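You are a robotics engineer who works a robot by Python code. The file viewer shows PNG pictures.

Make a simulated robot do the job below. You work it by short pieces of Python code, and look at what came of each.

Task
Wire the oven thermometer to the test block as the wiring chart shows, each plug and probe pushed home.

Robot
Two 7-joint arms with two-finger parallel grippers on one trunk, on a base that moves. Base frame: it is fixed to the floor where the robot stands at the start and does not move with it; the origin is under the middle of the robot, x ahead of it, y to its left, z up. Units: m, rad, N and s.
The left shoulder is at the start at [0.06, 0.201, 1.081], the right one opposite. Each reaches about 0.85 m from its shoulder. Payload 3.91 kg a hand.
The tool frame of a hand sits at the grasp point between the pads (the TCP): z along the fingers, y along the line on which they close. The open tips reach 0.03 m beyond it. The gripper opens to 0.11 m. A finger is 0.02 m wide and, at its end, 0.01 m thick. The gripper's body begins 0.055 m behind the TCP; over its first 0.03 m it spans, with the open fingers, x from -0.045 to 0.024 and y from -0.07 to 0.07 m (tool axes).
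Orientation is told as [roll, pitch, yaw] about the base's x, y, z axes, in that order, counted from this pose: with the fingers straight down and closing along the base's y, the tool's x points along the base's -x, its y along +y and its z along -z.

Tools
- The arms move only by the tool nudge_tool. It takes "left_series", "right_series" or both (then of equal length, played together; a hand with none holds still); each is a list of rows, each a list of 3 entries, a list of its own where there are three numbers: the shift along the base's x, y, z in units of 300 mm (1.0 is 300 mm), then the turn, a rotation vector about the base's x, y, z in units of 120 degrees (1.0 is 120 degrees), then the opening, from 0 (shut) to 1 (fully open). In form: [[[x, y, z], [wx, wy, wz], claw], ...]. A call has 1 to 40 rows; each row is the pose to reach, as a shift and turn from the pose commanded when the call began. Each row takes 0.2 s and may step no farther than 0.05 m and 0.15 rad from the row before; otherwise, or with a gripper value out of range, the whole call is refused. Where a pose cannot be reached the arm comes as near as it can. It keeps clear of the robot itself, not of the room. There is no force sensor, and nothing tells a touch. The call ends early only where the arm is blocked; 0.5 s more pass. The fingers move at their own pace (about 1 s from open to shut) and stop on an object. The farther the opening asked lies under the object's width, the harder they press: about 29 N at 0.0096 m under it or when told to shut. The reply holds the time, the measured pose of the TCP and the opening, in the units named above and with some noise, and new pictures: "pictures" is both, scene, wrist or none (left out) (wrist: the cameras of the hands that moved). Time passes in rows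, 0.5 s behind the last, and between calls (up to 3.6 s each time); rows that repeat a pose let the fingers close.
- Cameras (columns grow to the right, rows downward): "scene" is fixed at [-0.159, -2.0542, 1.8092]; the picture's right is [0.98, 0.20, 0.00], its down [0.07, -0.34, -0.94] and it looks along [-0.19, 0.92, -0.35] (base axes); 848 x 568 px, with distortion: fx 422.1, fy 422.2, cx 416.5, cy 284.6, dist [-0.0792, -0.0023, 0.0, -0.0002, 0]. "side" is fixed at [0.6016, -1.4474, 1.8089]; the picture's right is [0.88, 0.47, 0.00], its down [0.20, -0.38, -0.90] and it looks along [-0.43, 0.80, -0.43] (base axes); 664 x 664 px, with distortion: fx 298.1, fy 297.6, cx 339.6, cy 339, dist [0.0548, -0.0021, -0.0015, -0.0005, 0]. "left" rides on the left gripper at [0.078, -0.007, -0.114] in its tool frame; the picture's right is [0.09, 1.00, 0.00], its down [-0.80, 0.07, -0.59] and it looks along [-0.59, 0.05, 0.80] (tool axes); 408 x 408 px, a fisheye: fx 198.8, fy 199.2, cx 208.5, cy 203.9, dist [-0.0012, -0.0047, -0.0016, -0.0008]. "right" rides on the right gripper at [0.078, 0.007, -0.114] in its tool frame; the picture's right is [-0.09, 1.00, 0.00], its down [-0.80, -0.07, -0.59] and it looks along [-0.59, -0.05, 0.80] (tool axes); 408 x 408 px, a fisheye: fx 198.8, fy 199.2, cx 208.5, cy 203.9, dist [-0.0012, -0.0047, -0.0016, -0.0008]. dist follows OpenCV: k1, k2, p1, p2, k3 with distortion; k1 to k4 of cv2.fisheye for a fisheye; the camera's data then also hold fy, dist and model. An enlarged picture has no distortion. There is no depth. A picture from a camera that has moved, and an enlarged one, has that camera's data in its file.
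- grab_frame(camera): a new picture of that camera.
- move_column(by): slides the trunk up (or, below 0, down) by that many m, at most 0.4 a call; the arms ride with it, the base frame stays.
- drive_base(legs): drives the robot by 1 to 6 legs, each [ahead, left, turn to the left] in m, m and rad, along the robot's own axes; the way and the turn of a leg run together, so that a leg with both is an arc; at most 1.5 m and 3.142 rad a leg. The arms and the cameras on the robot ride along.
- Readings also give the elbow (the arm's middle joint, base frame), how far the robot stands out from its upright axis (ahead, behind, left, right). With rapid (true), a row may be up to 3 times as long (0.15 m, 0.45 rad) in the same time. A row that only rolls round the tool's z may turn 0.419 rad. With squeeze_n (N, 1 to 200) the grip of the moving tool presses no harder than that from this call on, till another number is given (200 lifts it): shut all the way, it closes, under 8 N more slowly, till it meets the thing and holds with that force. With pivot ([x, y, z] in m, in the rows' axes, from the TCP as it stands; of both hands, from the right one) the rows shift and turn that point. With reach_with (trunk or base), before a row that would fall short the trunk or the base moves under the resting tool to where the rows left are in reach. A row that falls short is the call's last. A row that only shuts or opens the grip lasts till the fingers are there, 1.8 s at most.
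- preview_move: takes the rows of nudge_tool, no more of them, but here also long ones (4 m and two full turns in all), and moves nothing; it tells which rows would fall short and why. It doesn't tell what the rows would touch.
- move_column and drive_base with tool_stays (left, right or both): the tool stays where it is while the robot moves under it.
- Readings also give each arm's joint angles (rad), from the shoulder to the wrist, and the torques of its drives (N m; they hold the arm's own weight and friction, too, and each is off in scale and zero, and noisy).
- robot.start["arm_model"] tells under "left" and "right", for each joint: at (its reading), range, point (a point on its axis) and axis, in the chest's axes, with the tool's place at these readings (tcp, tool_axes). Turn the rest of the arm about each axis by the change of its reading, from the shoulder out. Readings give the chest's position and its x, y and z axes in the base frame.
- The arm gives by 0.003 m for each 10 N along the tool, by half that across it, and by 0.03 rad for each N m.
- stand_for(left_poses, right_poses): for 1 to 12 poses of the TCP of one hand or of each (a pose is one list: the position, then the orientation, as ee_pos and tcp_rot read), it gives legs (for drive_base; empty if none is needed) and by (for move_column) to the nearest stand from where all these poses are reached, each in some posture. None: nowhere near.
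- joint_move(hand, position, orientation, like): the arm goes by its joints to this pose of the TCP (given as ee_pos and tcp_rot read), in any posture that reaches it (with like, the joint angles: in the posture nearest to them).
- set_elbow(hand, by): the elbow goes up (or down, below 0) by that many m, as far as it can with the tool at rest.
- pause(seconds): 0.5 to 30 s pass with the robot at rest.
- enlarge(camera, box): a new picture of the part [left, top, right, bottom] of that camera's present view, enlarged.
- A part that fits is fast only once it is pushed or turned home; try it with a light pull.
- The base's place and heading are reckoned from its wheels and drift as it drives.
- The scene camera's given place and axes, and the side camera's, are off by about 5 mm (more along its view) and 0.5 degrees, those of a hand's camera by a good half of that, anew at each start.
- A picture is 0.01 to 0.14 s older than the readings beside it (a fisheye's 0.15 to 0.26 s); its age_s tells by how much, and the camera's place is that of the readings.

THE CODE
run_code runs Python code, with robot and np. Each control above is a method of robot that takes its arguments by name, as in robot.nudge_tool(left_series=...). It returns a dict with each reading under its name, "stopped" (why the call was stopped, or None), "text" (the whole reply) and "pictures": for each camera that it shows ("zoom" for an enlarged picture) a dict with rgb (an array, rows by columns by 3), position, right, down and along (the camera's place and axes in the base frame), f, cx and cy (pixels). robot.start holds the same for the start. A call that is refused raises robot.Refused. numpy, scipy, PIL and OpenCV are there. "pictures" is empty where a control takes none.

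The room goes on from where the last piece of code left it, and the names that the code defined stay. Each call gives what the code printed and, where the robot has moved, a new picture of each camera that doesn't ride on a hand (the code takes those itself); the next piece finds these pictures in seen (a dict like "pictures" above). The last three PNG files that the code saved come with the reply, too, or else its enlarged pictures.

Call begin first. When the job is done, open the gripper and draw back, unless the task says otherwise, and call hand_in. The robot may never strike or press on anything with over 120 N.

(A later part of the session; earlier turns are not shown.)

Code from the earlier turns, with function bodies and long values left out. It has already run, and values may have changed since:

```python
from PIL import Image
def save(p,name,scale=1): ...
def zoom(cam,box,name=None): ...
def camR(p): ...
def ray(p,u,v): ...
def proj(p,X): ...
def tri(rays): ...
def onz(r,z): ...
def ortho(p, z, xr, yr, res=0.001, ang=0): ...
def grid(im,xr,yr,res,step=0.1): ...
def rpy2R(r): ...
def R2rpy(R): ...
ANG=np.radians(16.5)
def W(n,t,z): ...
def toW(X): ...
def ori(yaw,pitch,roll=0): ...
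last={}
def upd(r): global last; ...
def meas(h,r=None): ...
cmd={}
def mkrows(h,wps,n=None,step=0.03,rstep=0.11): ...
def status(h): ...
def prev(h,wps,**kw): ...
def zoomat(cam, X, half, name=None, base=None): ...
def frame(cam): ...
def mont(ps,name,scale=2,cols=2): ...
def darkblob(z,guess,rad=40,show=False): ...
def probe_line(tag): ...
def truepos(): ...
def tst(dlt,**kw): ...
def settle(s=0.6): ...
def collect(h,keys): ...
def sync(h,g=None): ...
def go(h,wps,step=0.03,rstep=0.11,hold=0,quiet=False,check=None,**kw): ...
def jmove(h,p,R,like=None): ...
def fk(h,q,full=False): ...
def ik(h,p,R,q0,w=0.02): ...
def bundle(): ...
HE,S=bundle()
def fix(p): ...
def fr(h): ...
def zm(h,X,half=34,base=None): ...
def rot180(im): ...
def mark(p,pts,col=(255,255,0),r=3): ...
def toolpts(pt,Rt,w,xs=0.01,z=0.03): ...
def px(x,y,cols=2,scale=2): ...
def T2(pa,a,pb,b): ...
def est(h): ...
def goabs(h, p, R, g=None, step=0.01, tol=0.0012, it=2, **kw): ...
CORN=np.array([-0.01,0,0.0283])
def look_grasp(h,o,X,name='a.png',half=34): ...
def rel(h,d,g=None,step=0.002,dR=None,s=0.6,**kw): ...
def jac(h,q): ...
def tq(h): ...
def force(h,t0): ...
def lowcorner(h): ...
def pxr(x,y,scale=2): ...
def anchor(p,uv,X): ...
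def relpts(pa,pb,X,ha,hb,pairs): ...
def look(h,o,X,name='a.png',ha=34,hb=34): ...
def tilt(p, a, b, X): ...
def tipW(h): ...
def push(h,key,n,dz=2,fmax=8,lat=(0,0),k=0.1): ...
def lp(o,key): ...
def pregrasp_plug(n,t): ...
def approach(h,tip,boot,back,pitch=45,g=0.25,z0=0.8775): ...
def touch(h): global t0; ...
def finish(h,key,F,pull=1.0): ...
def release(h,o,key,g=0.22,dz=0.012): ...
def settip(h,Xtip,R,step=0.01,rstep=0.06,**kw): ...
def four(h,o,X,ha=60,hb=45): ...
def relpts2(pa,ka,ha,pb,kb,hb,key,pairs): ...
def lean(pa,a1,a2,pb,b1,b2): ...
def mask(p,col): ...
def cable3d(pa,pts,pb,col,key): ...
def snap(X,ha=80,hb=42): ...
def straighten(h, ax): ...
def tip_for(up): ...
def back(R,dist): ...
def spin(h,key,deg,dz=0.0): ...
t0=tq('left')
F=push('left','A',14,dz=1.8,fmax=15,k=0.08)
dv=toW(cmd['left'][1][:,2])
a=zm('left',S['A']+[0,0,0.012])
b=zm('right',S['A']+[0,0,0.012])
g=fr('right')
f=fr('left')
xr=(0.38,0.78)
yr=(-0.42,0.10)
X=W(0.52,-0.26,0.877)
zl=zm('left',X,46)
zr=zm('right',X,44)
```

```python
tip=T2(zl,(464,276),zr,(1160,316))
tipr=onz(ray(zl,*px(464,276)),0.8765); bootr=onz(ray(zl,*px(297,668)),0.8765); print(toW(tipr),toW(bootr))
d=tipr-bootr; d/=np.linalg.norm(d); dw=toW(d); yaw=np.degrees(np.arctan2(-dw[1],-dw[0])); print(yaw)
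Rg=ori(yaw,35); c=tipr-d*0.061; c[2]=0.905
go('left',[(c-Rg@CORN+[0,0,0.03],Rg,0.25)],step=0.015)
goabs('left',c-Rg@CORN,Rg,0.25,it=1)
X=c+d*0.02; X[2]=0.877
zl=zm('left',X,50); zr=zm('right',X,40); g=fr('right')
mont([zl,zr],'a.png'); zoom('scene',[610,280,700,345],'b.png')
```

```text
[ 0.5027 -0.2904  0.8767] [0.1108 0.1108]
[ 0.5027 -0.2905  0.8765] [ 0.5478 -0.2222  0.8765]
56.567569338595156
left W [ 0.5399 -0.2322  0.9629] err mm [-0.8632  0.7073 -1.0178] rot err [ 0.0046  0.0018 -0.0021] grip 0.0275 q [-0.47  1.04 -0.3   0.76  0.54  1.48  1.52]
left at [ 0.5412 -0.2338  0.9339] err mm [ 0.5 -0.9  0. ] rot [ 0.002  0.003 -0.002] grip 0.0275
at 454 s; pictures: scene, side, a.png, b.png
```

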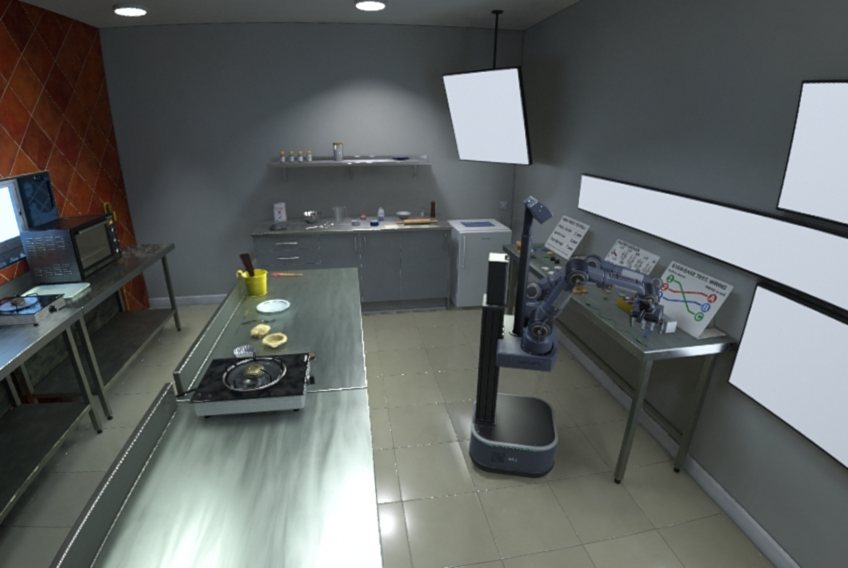

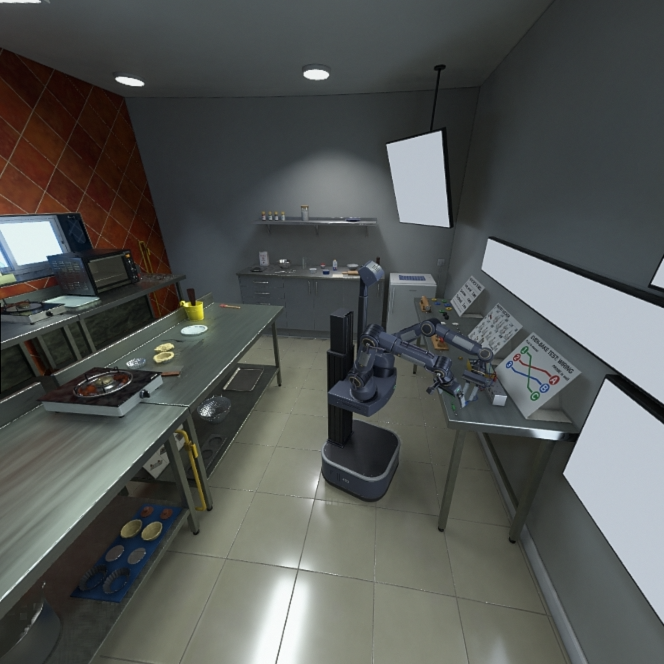

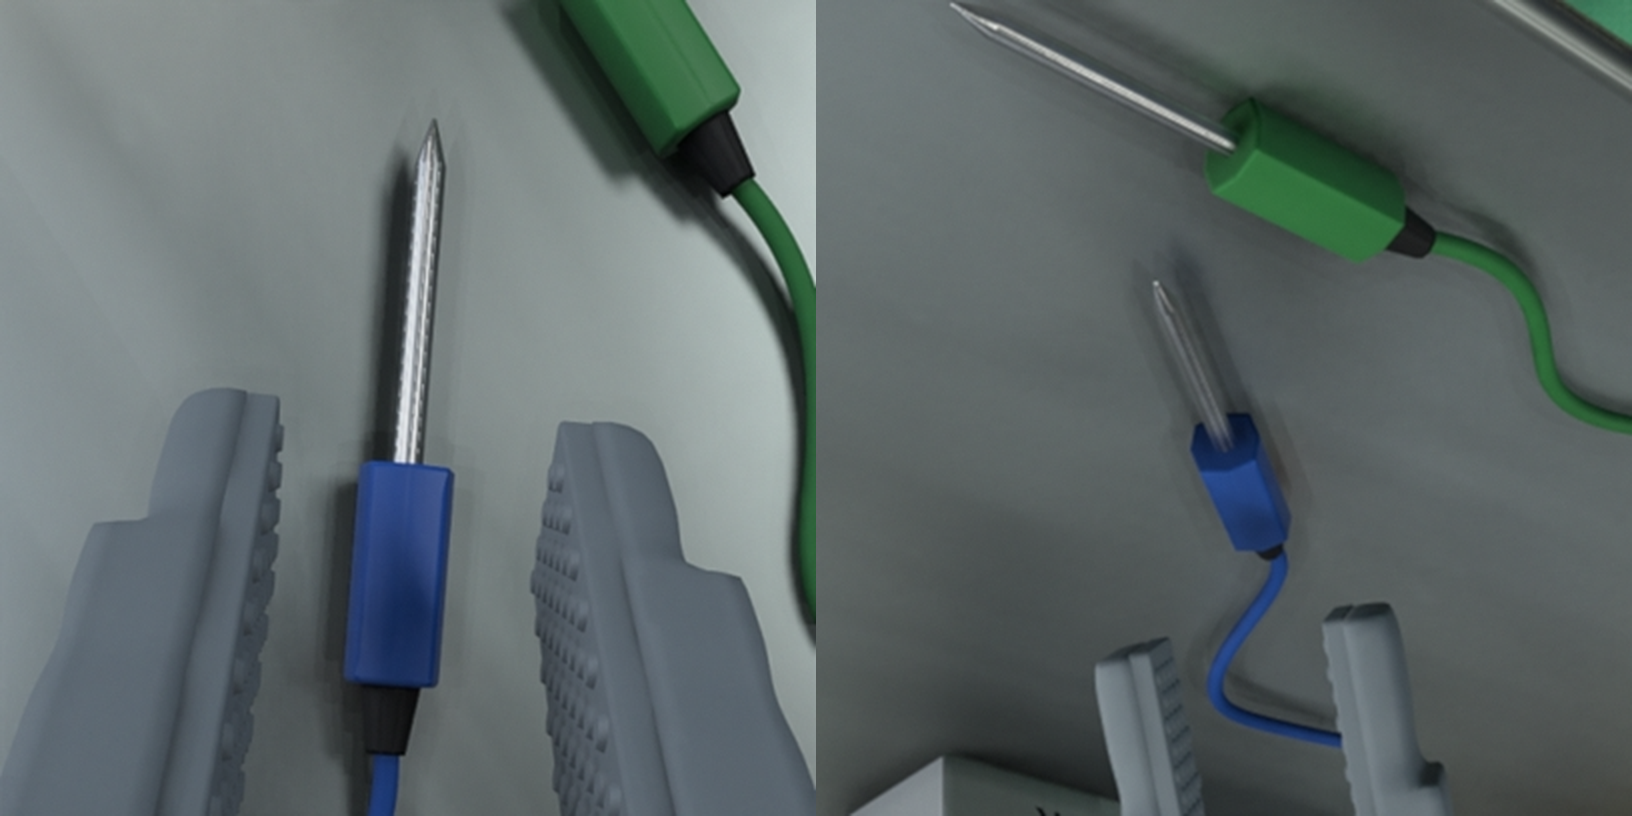

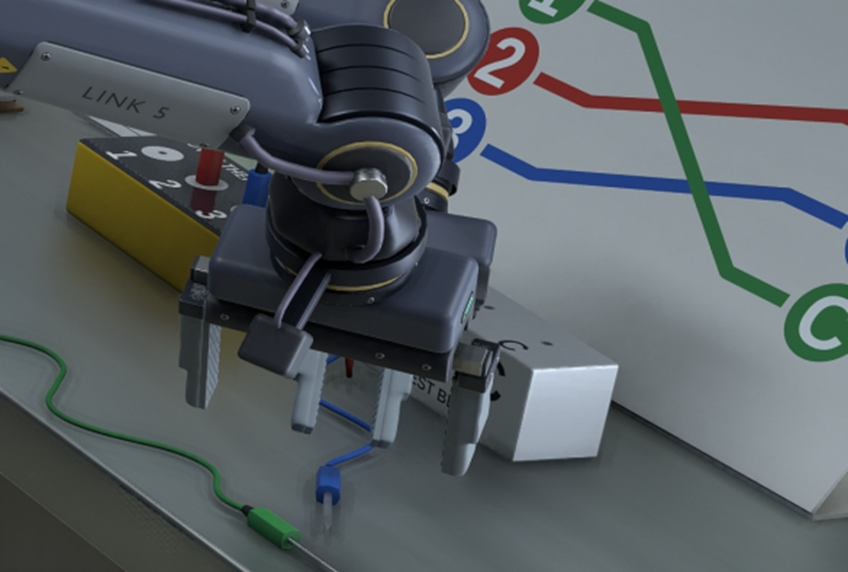

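```python
tipr=onz(ray(zl,*px(435,119)),0.8765); bootr=onz(ray(zl,*px(385,754)),0.8765); print(toW(tipr),toW(bootr))
c,d=approach('left',tipr,bootr,0.062,pitch=35,g=0.25)
touch('left')
X=c+d*0.022; X[2]=0.877
a0=zm('left',X,50); b0=zm('right',X)
rel('left',(0,0,0),g=0.0,hold=3); print(last['left_grip_width'],force('left',t0))
rel('left',(0,0,15),step=0.004); print(last['left_grip_width'])
a2=zm('left',X+[0,0,0.015],50); b2=zm('right',X+[0,0,0.015])
mont([a0,b0,a2,b2],'a.png')
```

```text
[ 0.5024 -0.2902  0.8765] [ 0.548  -0.2215  0.8765]
yaw 56.41786855096253
left at [ 0.5415 -0.232   0.9159] err mm [ 0.4 -0.2 -0.5] rot [0.001 0.002 0.001] grip 0.0275
left at [ 0.5406 -0.231   0.907 ] err mm [-0.5  0.9  0.6] rot [0.002 0.003 0.001] grip 0.0275
[ 0.5362 -0.2384  0.8763] [-0.2  0.3 -0. ]
[ 0.5362 -0.2383  0.8747] [-0.5  0.3  0.1]
[ 0.5369 -0.2386  0.8735] [-0.2  0.1 -0.1]
[ 0.5377 -0.2383  0.8717] [-0.6  0.5  0.3]
[ 0.5375 -0.2382  0.8713] [-0.9  1.2 -1. ]
[ 0.5377 -0.238   0.871 ] [-0.4  1.  -3.5]
[ 0.5365 -0.2386  0.8707] [-0.4  0.2  0.1]
0.011 [-0.3  0.3 -0. ]
0.011
at 468 s; pictures: scene, side, a.png
```

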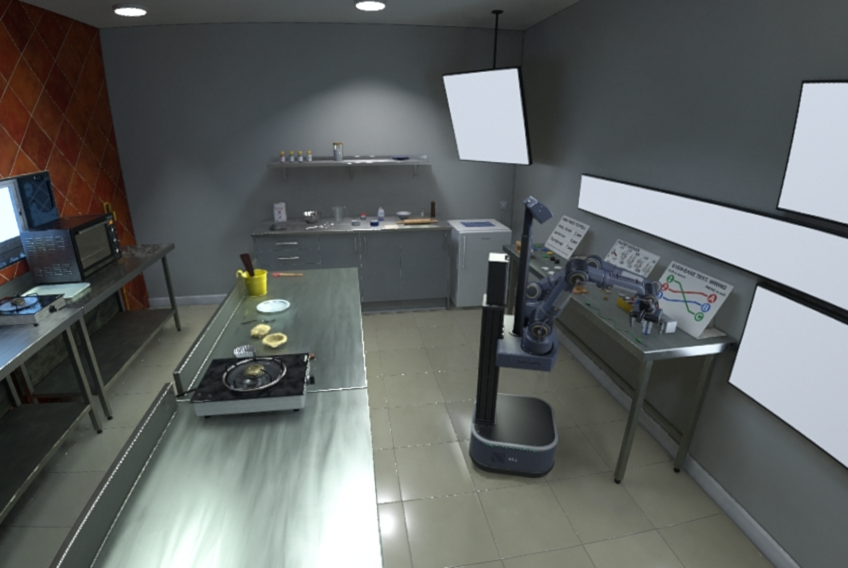

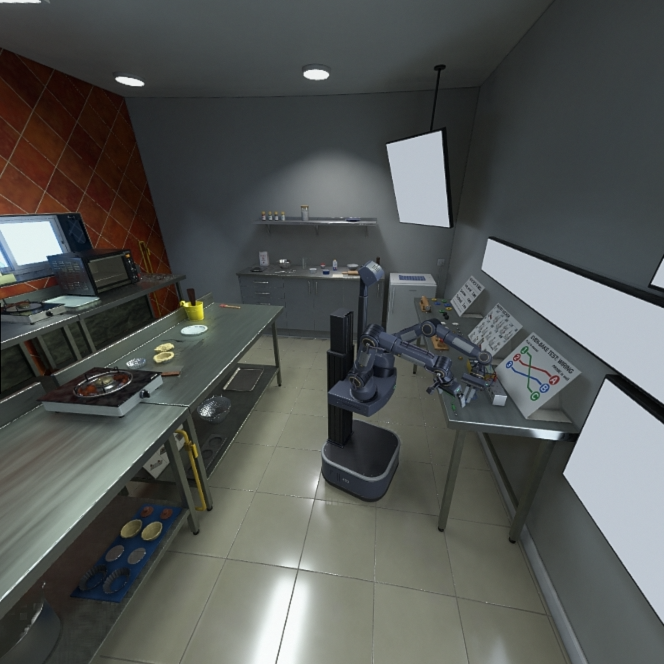

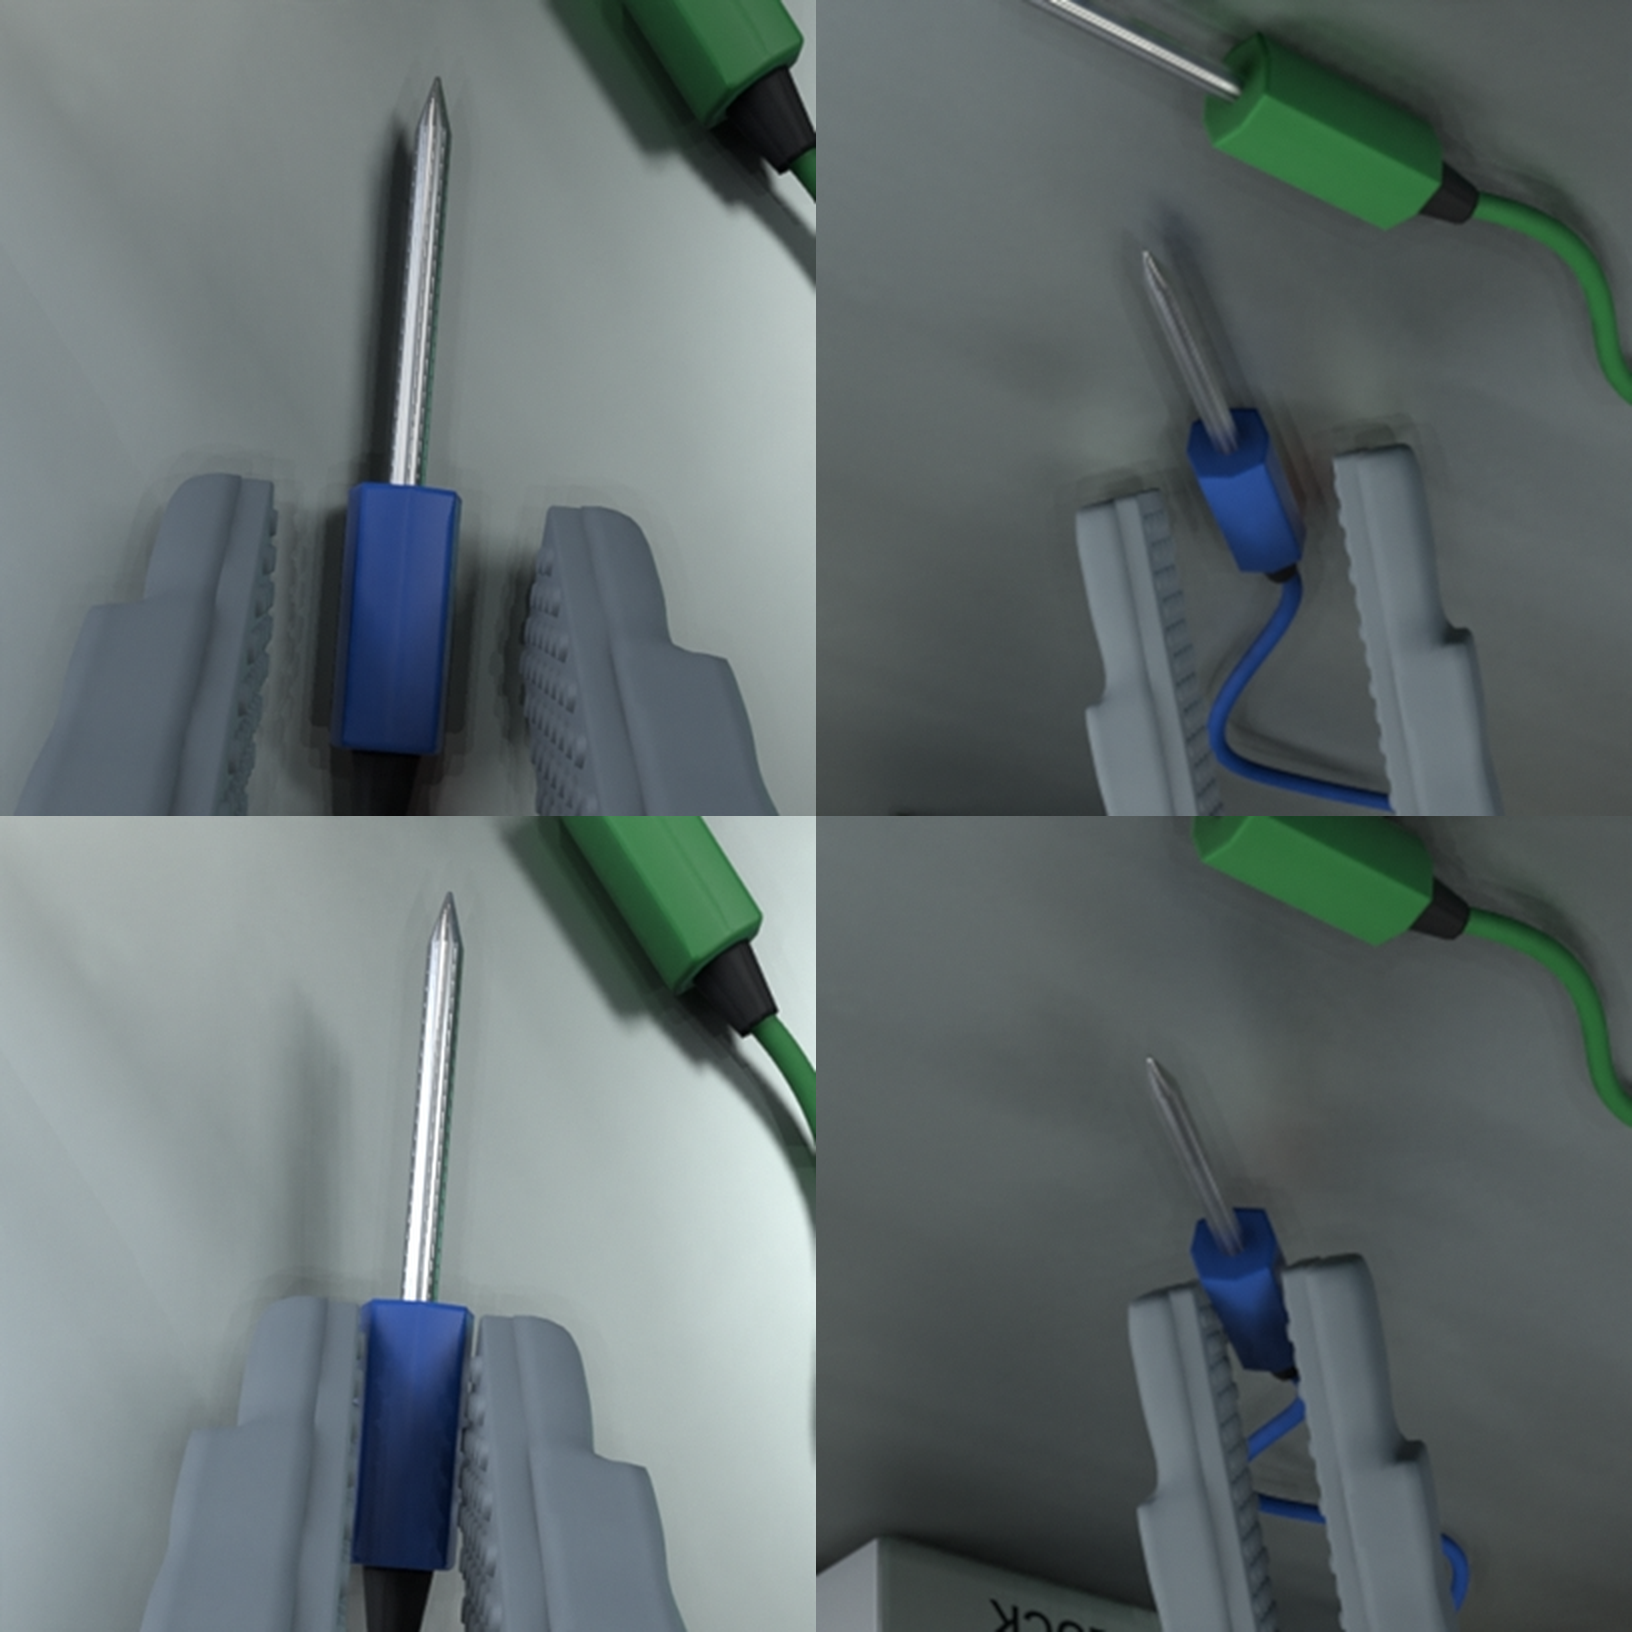

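```python
pt,Rt=a2['tcp']
tip=T2(a2,(450,892),b2,(1149,1058)); TIP=Rt.T@(tip-pt); print('tip in tool',TIP)
AX=np.array([np.cos(np.radians(35)),0,np.sin(np.radians(35))])
go('right',[(W(0.46,-0.44,1.06),ori(45,-30),1.0)])
Rb=ori(12,-55)
go('left',[(W(0.535,-0.21,0.97),None,None),(W(0.53,-0.18,0.995),ori(35,-5),None),(W(0.59,-0.19,1.03),Rb,None)],step=0.02,rstep=0.08)
settle(); f1=fr('left')
settip('left',S['B']+W(0.004,-0.04,0.016),Rb)
settip('left',S['B']+W(0.0,0.0,0.012),ori(25,-55))
go('right',[(W(0.60,-0.365,1.03),ori(62,-42),1.0)],hold=1); settle()
f=fr('left')
zl=zm('left',S['B']+[0,0,0.028],50); zr=zm('right',S['B']+[0,0,0.028],34)
mont([rot180(p['rgb']) for p in (f1,f,zl,zr)],'a.png')
```

```text
[ 0.5012 -0.2895  0.8913] [0.0969 0.0969]
tip in tool [0.044  0.0002 0.0594]
right W [ 0.462  -0.4394  1.0589] err mm [ 2.025   0.5825 -1.1   ] rot err [0.0026 0.0048 0.0006] grip 0.1098 q [ 0.21  0.46  0.09  1.05  0.1   1.41 -1.25]
left W [ 0.589  -0.1899  1.0306] err mm [-0.9817  0.0892  0.6   ] rot err [ 0.0042 -0.0033 -0.0025] grip 0.011 q [-1.12  1.02 -0.86  1.19 -0.55  0.88  1.33]
left W [ 0.6739 -0.1793  1.018 ] err mm [-0.2951  0.3708  0.5684] rot err [-0.0022 -0.0005 -0.0007] grip 0.011 q [-0.88  1.11 -0.79  0.94 -0.51  0.87  1.21]
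left W [ 0.6717 -0.1437  1.0134] err mm [-0.3034  0.9957 -0.0316] rot err [0.0007 0.0025 0.0001] grip 0.011 q [-0.87  1.15 -0.86  0.9  -0.49  1.04  1.33]
right W [ 0.6039 -0.3659  1.0285] err mm [ 3.9499 -0.8989 -1.5   ] rot err [ 0.0065  0.0016 -0.0031] grip 0.1098 q [ 0.08  1.03  0.22  0.3   0.18  1.67 -1.34]
at 482 s; pictures: scene, side, a.png
```

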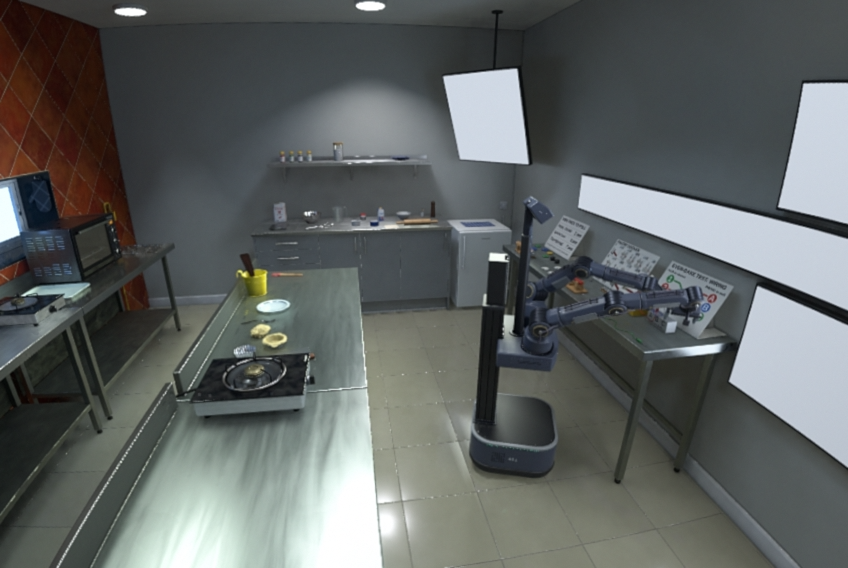

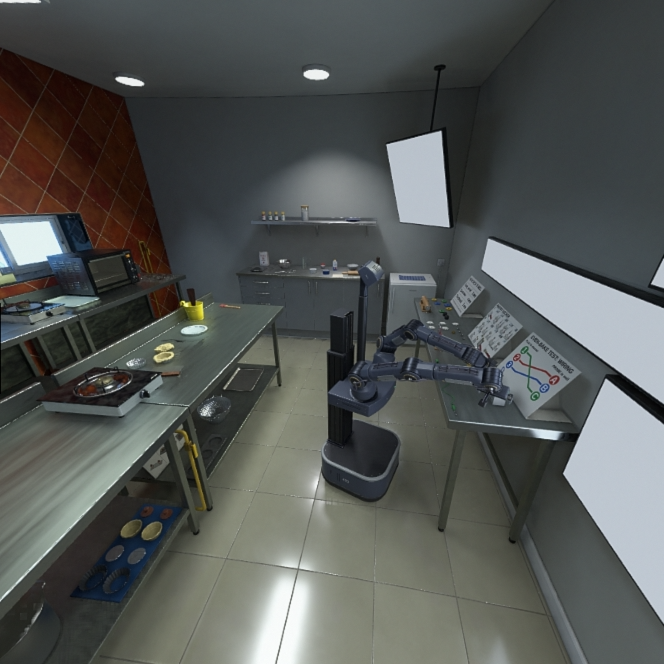

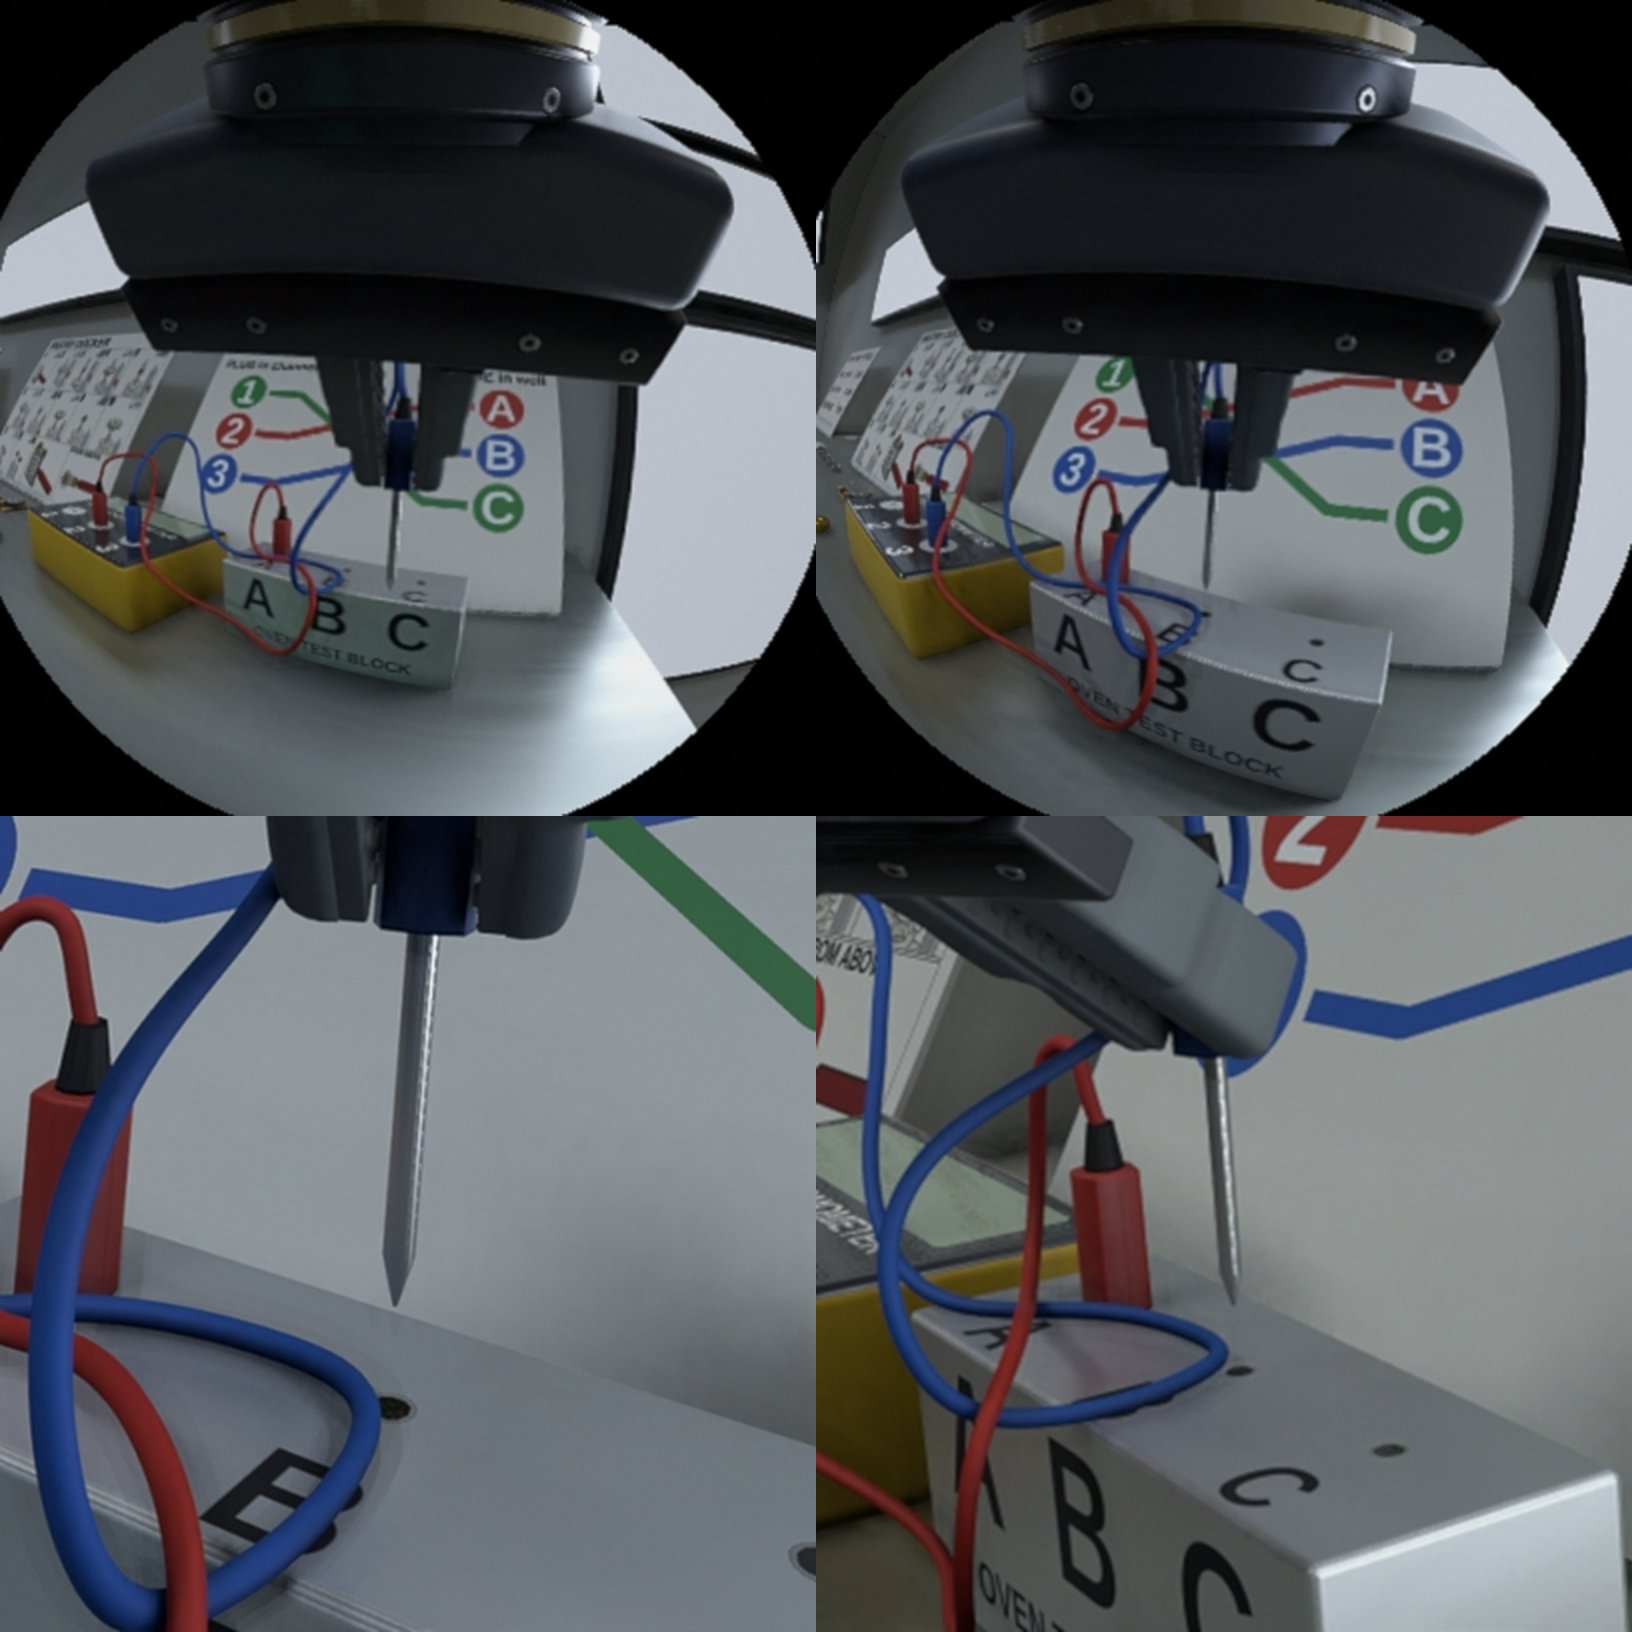

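```python
o,qa,qb=relpts2(zl,'B',(394,1408),zr,'B',(1239,1371),'B',[((394,1307),(1233,1306))])
ax=lean(zl,(394,1307),(423,937),zr,(1233,1306),(1213,1060))
cable3d(qa,[(120,1310),(220,1325),(300,1355),(350,1385),(365,1420),(350,1470),(310,1530),(250,1585),(130,1605),(60,1480),(55,1250),(120,1090),(230,940)],qb,'blue','B')
```

```text
[ 0.53  1.28 11.35] [0.05 0.05]
lean of top toward n,t (deg) [0.4607 0.0352]
blue (120, 1310) [(-61, -8, 37), (-7, 36, 4), (-4, 39, 2), (4, 45, -3), (7, 48, -5), (11, 51, -8), (16, 55, -10)]
blue (220, 1325) [(-64, -19, 40), (-8, 20, 7), (-5, 23, 5), (-3, 24, 4), (-1, 25, 3), (3, 28, 0), (5, 29, -1)]
blue (300, 1355) [(-26, -2, 17), (-24, -1, 16), (-8, 9, 7), (2, 15, 1)]
blue (350, 1385) [(-36, -14, 23), (-2, 5, 2)]
blue (365, 1420) [(-49, -23, 28), (-7, 0, 2)]
blue (350, 1470) [(-15, -3, 1)]
blue (310, 1530) [(-28, -6, 3)]
blue (250, 1585) [(-64, -23, 24), (-38, -6, 3)]
blue (130, 1605) [(-53, -5, 9), (-52, -4, 8), (-52, -3, 8), (-51, -3, 7)]
blue (60, 1480) [(-58, -1, 21), (-16, 36, -13)]
blue (55, 1250) [(-58, 2, 38)]
blue (120, 1090) [(-62, -6, 53), (-48, 5, 48)]
blue (230, 940) [(-23, 12, 56), (27, 48, 44)]
at 482 s; pictures: none, as the robot has not moved
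```

```python
rel('left',(-o[0][0],-o[0][1],-(o[0][2]-2.5)),step=0.001); t0=tq('left')
zl,zr=look('left','right',S['B']+[0,0,0.012])
```

```text
at 485 s; pictures: scene, side, a.png
```

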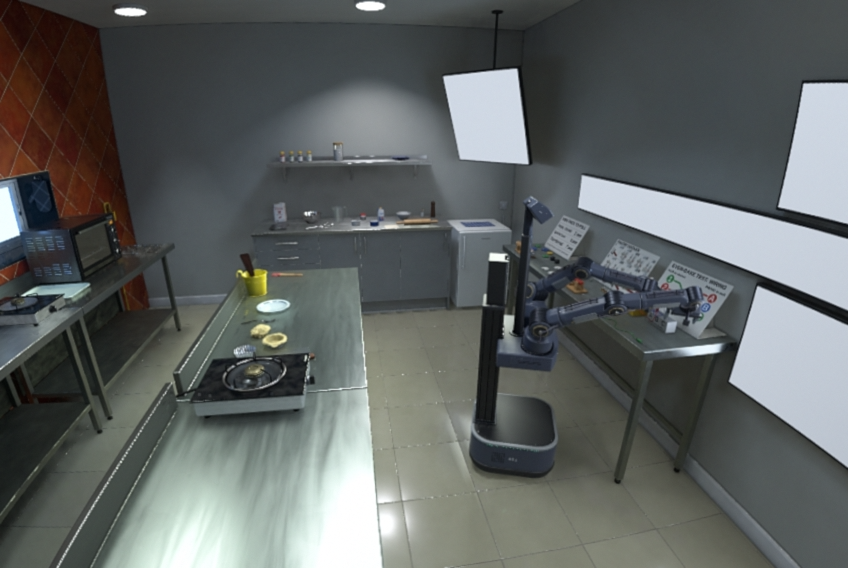

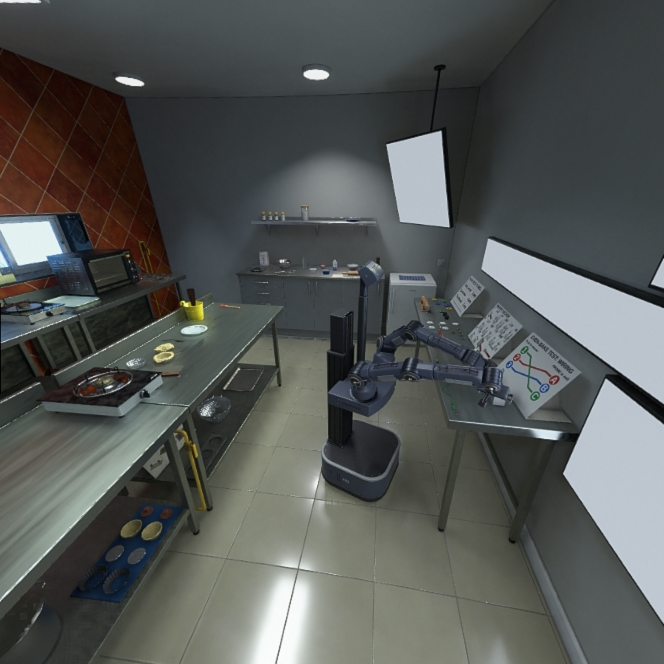

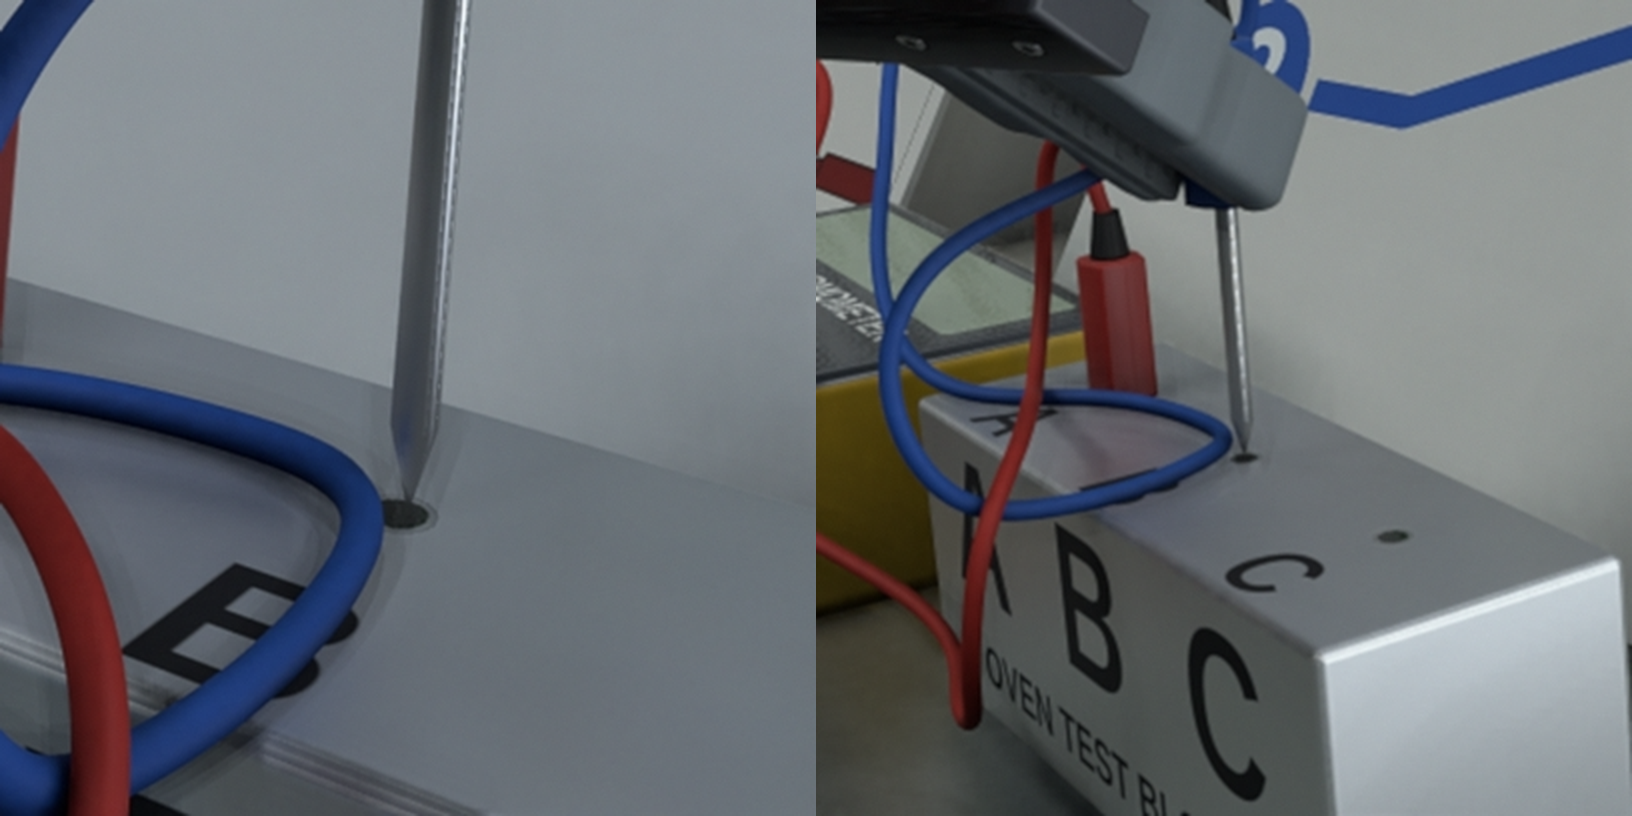

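```python
o,qa,qb=relpts2(zl,'B',(404,514),zr,'B',(1244,458),'B',[((408,505),(1244,454))])
pB=cmd['left'][0].copy()
rel('left',(-14,16,0.3),step=0.002); print(force('left',t0))
rel('left',(-34,2,0),step=0.003)
rel('left',(-25,0,-6),step=0.003)
a1=zm('left',S['B']+W(-0.04,0.02,0.01),70); b1=zm('right',S['B']+W(-0.04,0.02,0.01),40)
go('left',[(cmd['left'][0]+W(0.015,-0.035,0.012),None,None),(pB+W(0,-0.018,0.007),None,None),(pB+W(0,0,0.005),None,None)],step=0.004); settle()
zl=zm('left',S['B']+W(-0.01,0.005,0.012),50); zr=zm('right',S['B']+[0,0,0.012],34)
mont([rot180(p['rgb']) for p in (a1,b1,zl,zr)],'a.png')
```

```text
[-0.09 -0.35  0.86] [0. 0.]
[ 1.2 -0.5 -1.3]
left W [ 0.6731 -0.1451  1.0092] err mm [ 1.6676  0.8041 -0.384 ] rot err [0.0018 0.003  0.0018] grip 0.011 q [-0.87  1.16 -0.86  0.9  -0.49  1.03  1.34]
at 502 s; pictures: scene, side, a.png
```

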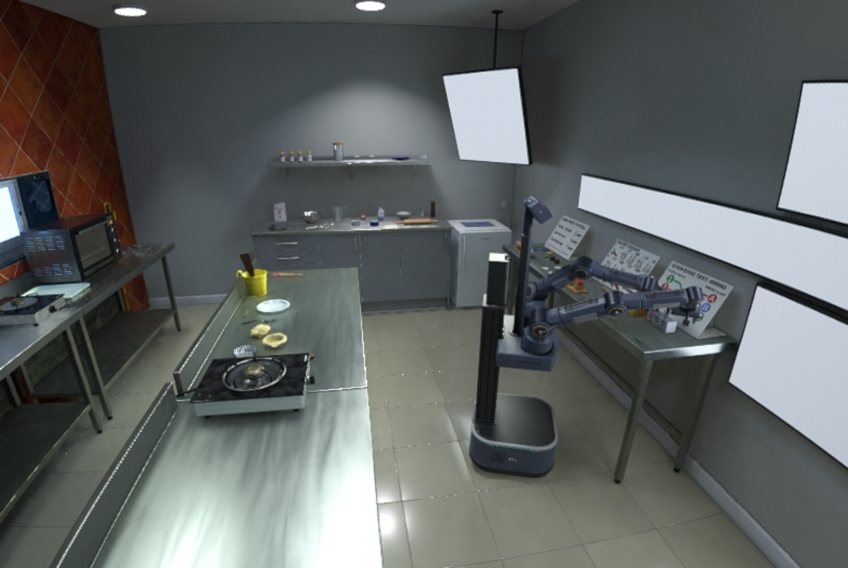

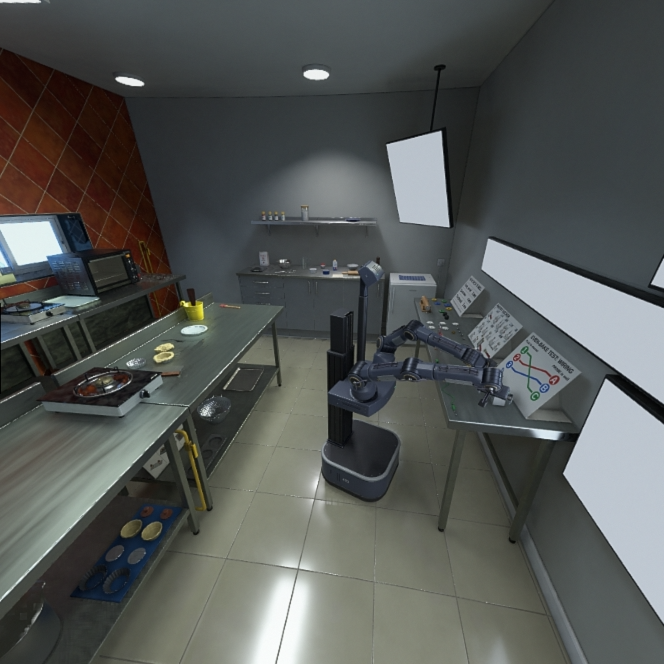

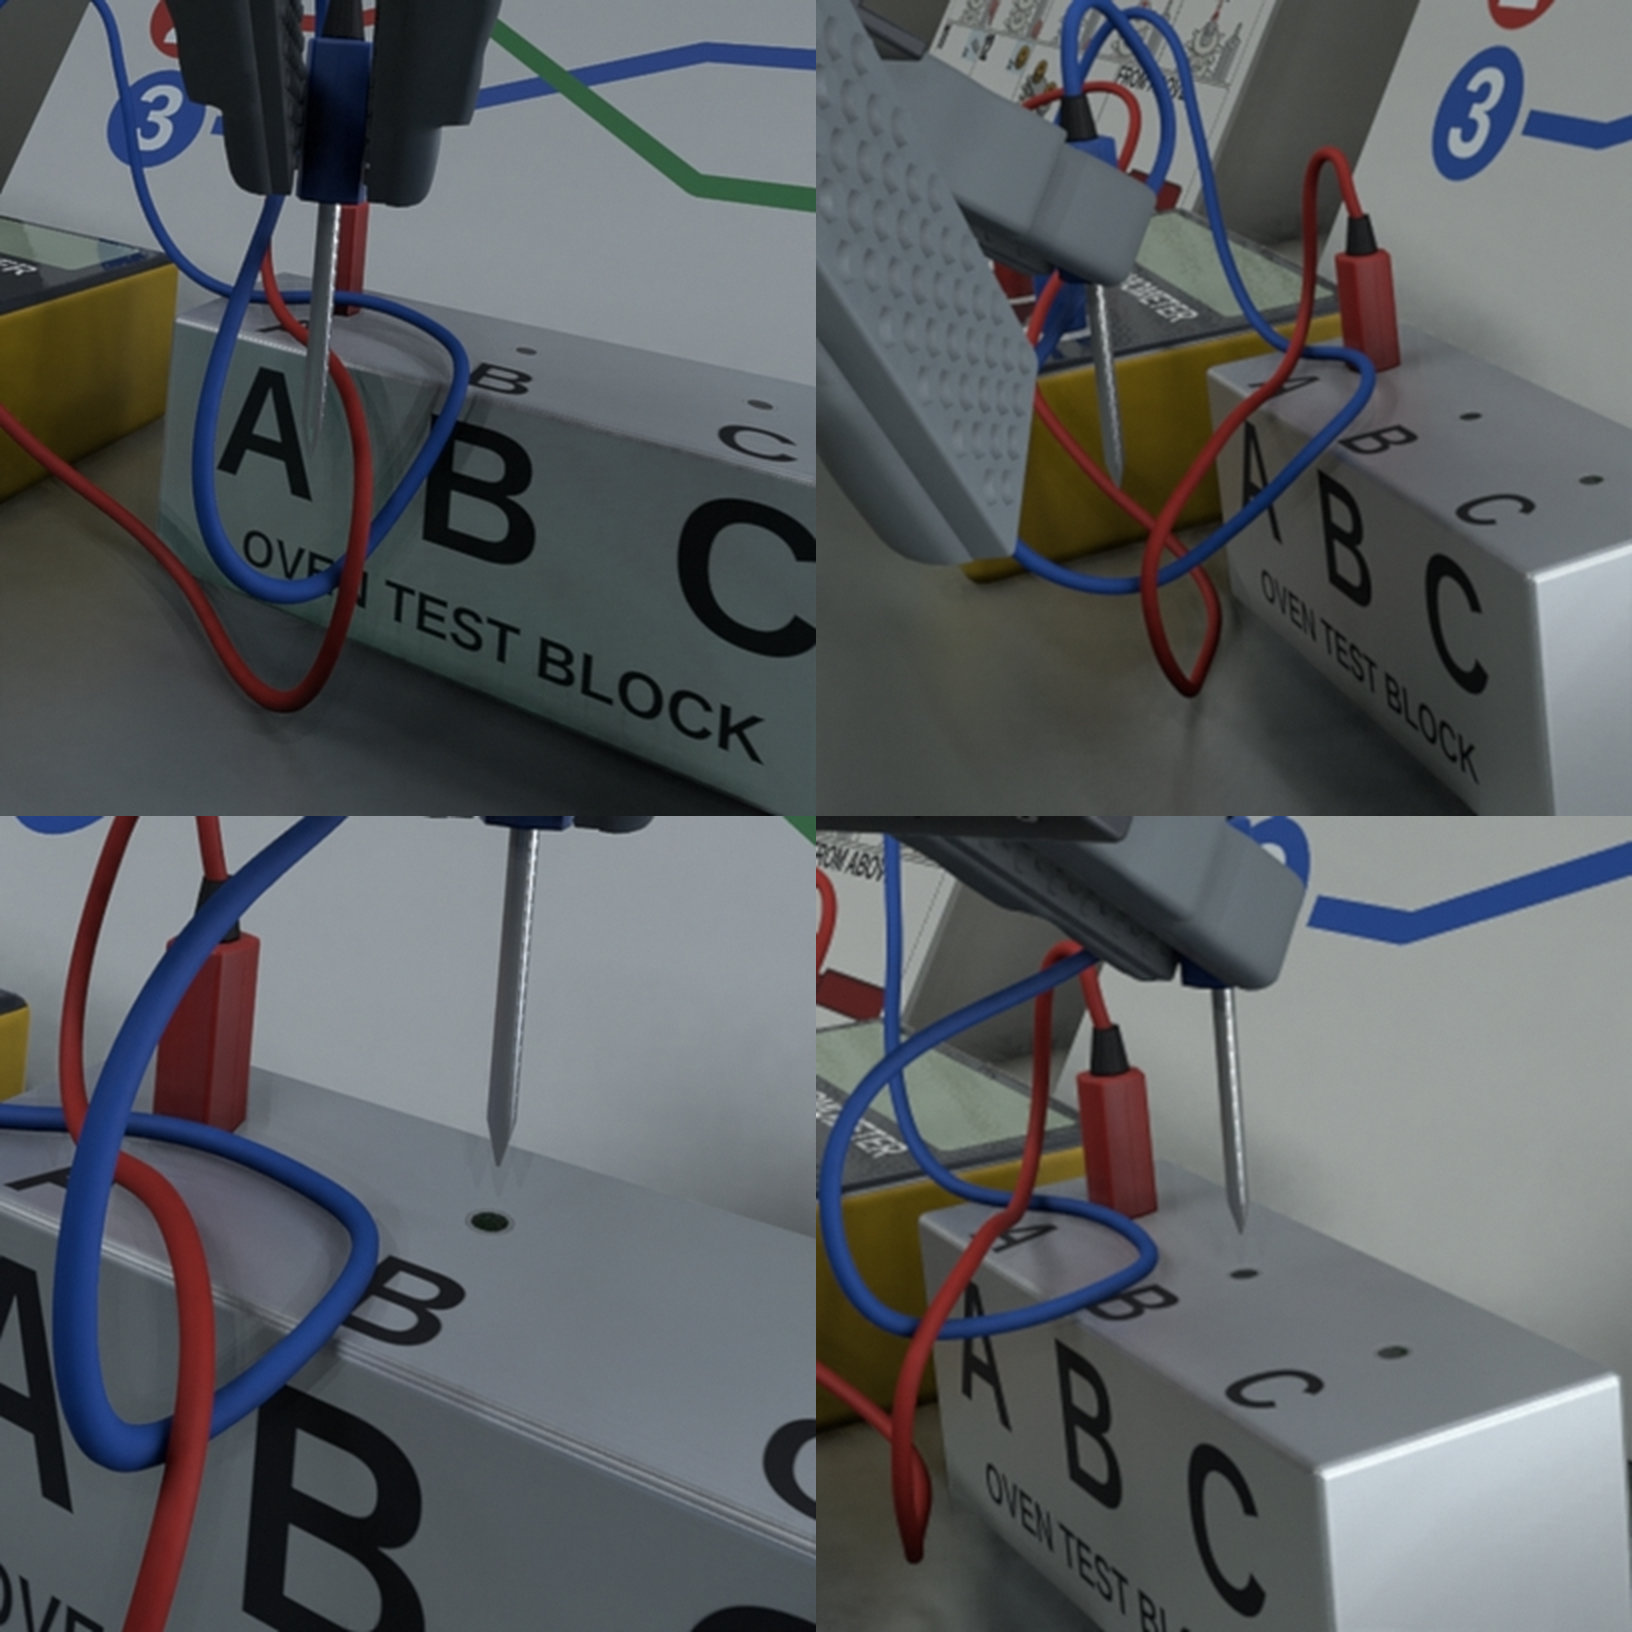

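```python
o,qa,qb=relpts2(zl,'B',(490,1221),zr,'B',(1244,1273),'B',[((498,1166),(1242,1234))])
rel('left',(-o[0][0],-o[0][1],-(o[0][2]-2.5)),step=0.001); t0=tq('left')
a1=zm('left',S['B']+[0,0,0.012]); b1=zm('right',S['B']+[0,0,0.012])
F=push('left','B',4,dz=2,fmax=4)
if abs(F[2])<3: F=push('left','B',9,dz=3,fmax=7,k=0.08)
zl=zm('left',S['B']+W(-0.005,0.005,0.015),45); zr=zm('right',S['B']+[0,0,0.012],34)
mont([rot180(p['rgb']) for p in (a1,b1,zl,zr)],'a.png')
```

```text
[ 0.03 -0.55  7.32] [0.02 0.02]
[0.1 1.1 0.8] F [-0.2  0.1 -0. ] 0.011
[ 0.3 -0.3 -1.6] F [-0. -0. -0.] 0.011
[ 0.3  0.6 -3. ] F [-0.3 -0.6 -0.9] 0.011
[-0.3 -0.  -4.6] F [-0.  -0.5 -0.5] 0.011
[-0.7  0.7 -9.1] F [-0.2  1.6  0.3] 0.011
[  0.2  -0.2 -10.9] F [-2.4  2.9 -0.9] 0.011
[  0.3   0.  -15.3] F [-0.6  0.4  0.1] 0.011
[ -0.5  -0.3 -17.4] F [-0.8 -0.2 -0.9] 0.011
[  0.3   0.9 -19.5] F [-1.3 -0.7 -2.6] 0.011
[ -0.2   0.3 -23.5] F [-1.3 -0.1 -1.4] 0.011
[ -0.3   0.1 -24.6] F [ 1.  -0.7 -2.3] 0.011
[ -0.1   0.3 -26. ] F [ 0.9 -1.1 -5.7] 0.011
[  1.   -0.2 -28.8] F [ 0.2 -0.7 -5.6] 0.011
at 522 s; pictures: scene, side, a.png
```

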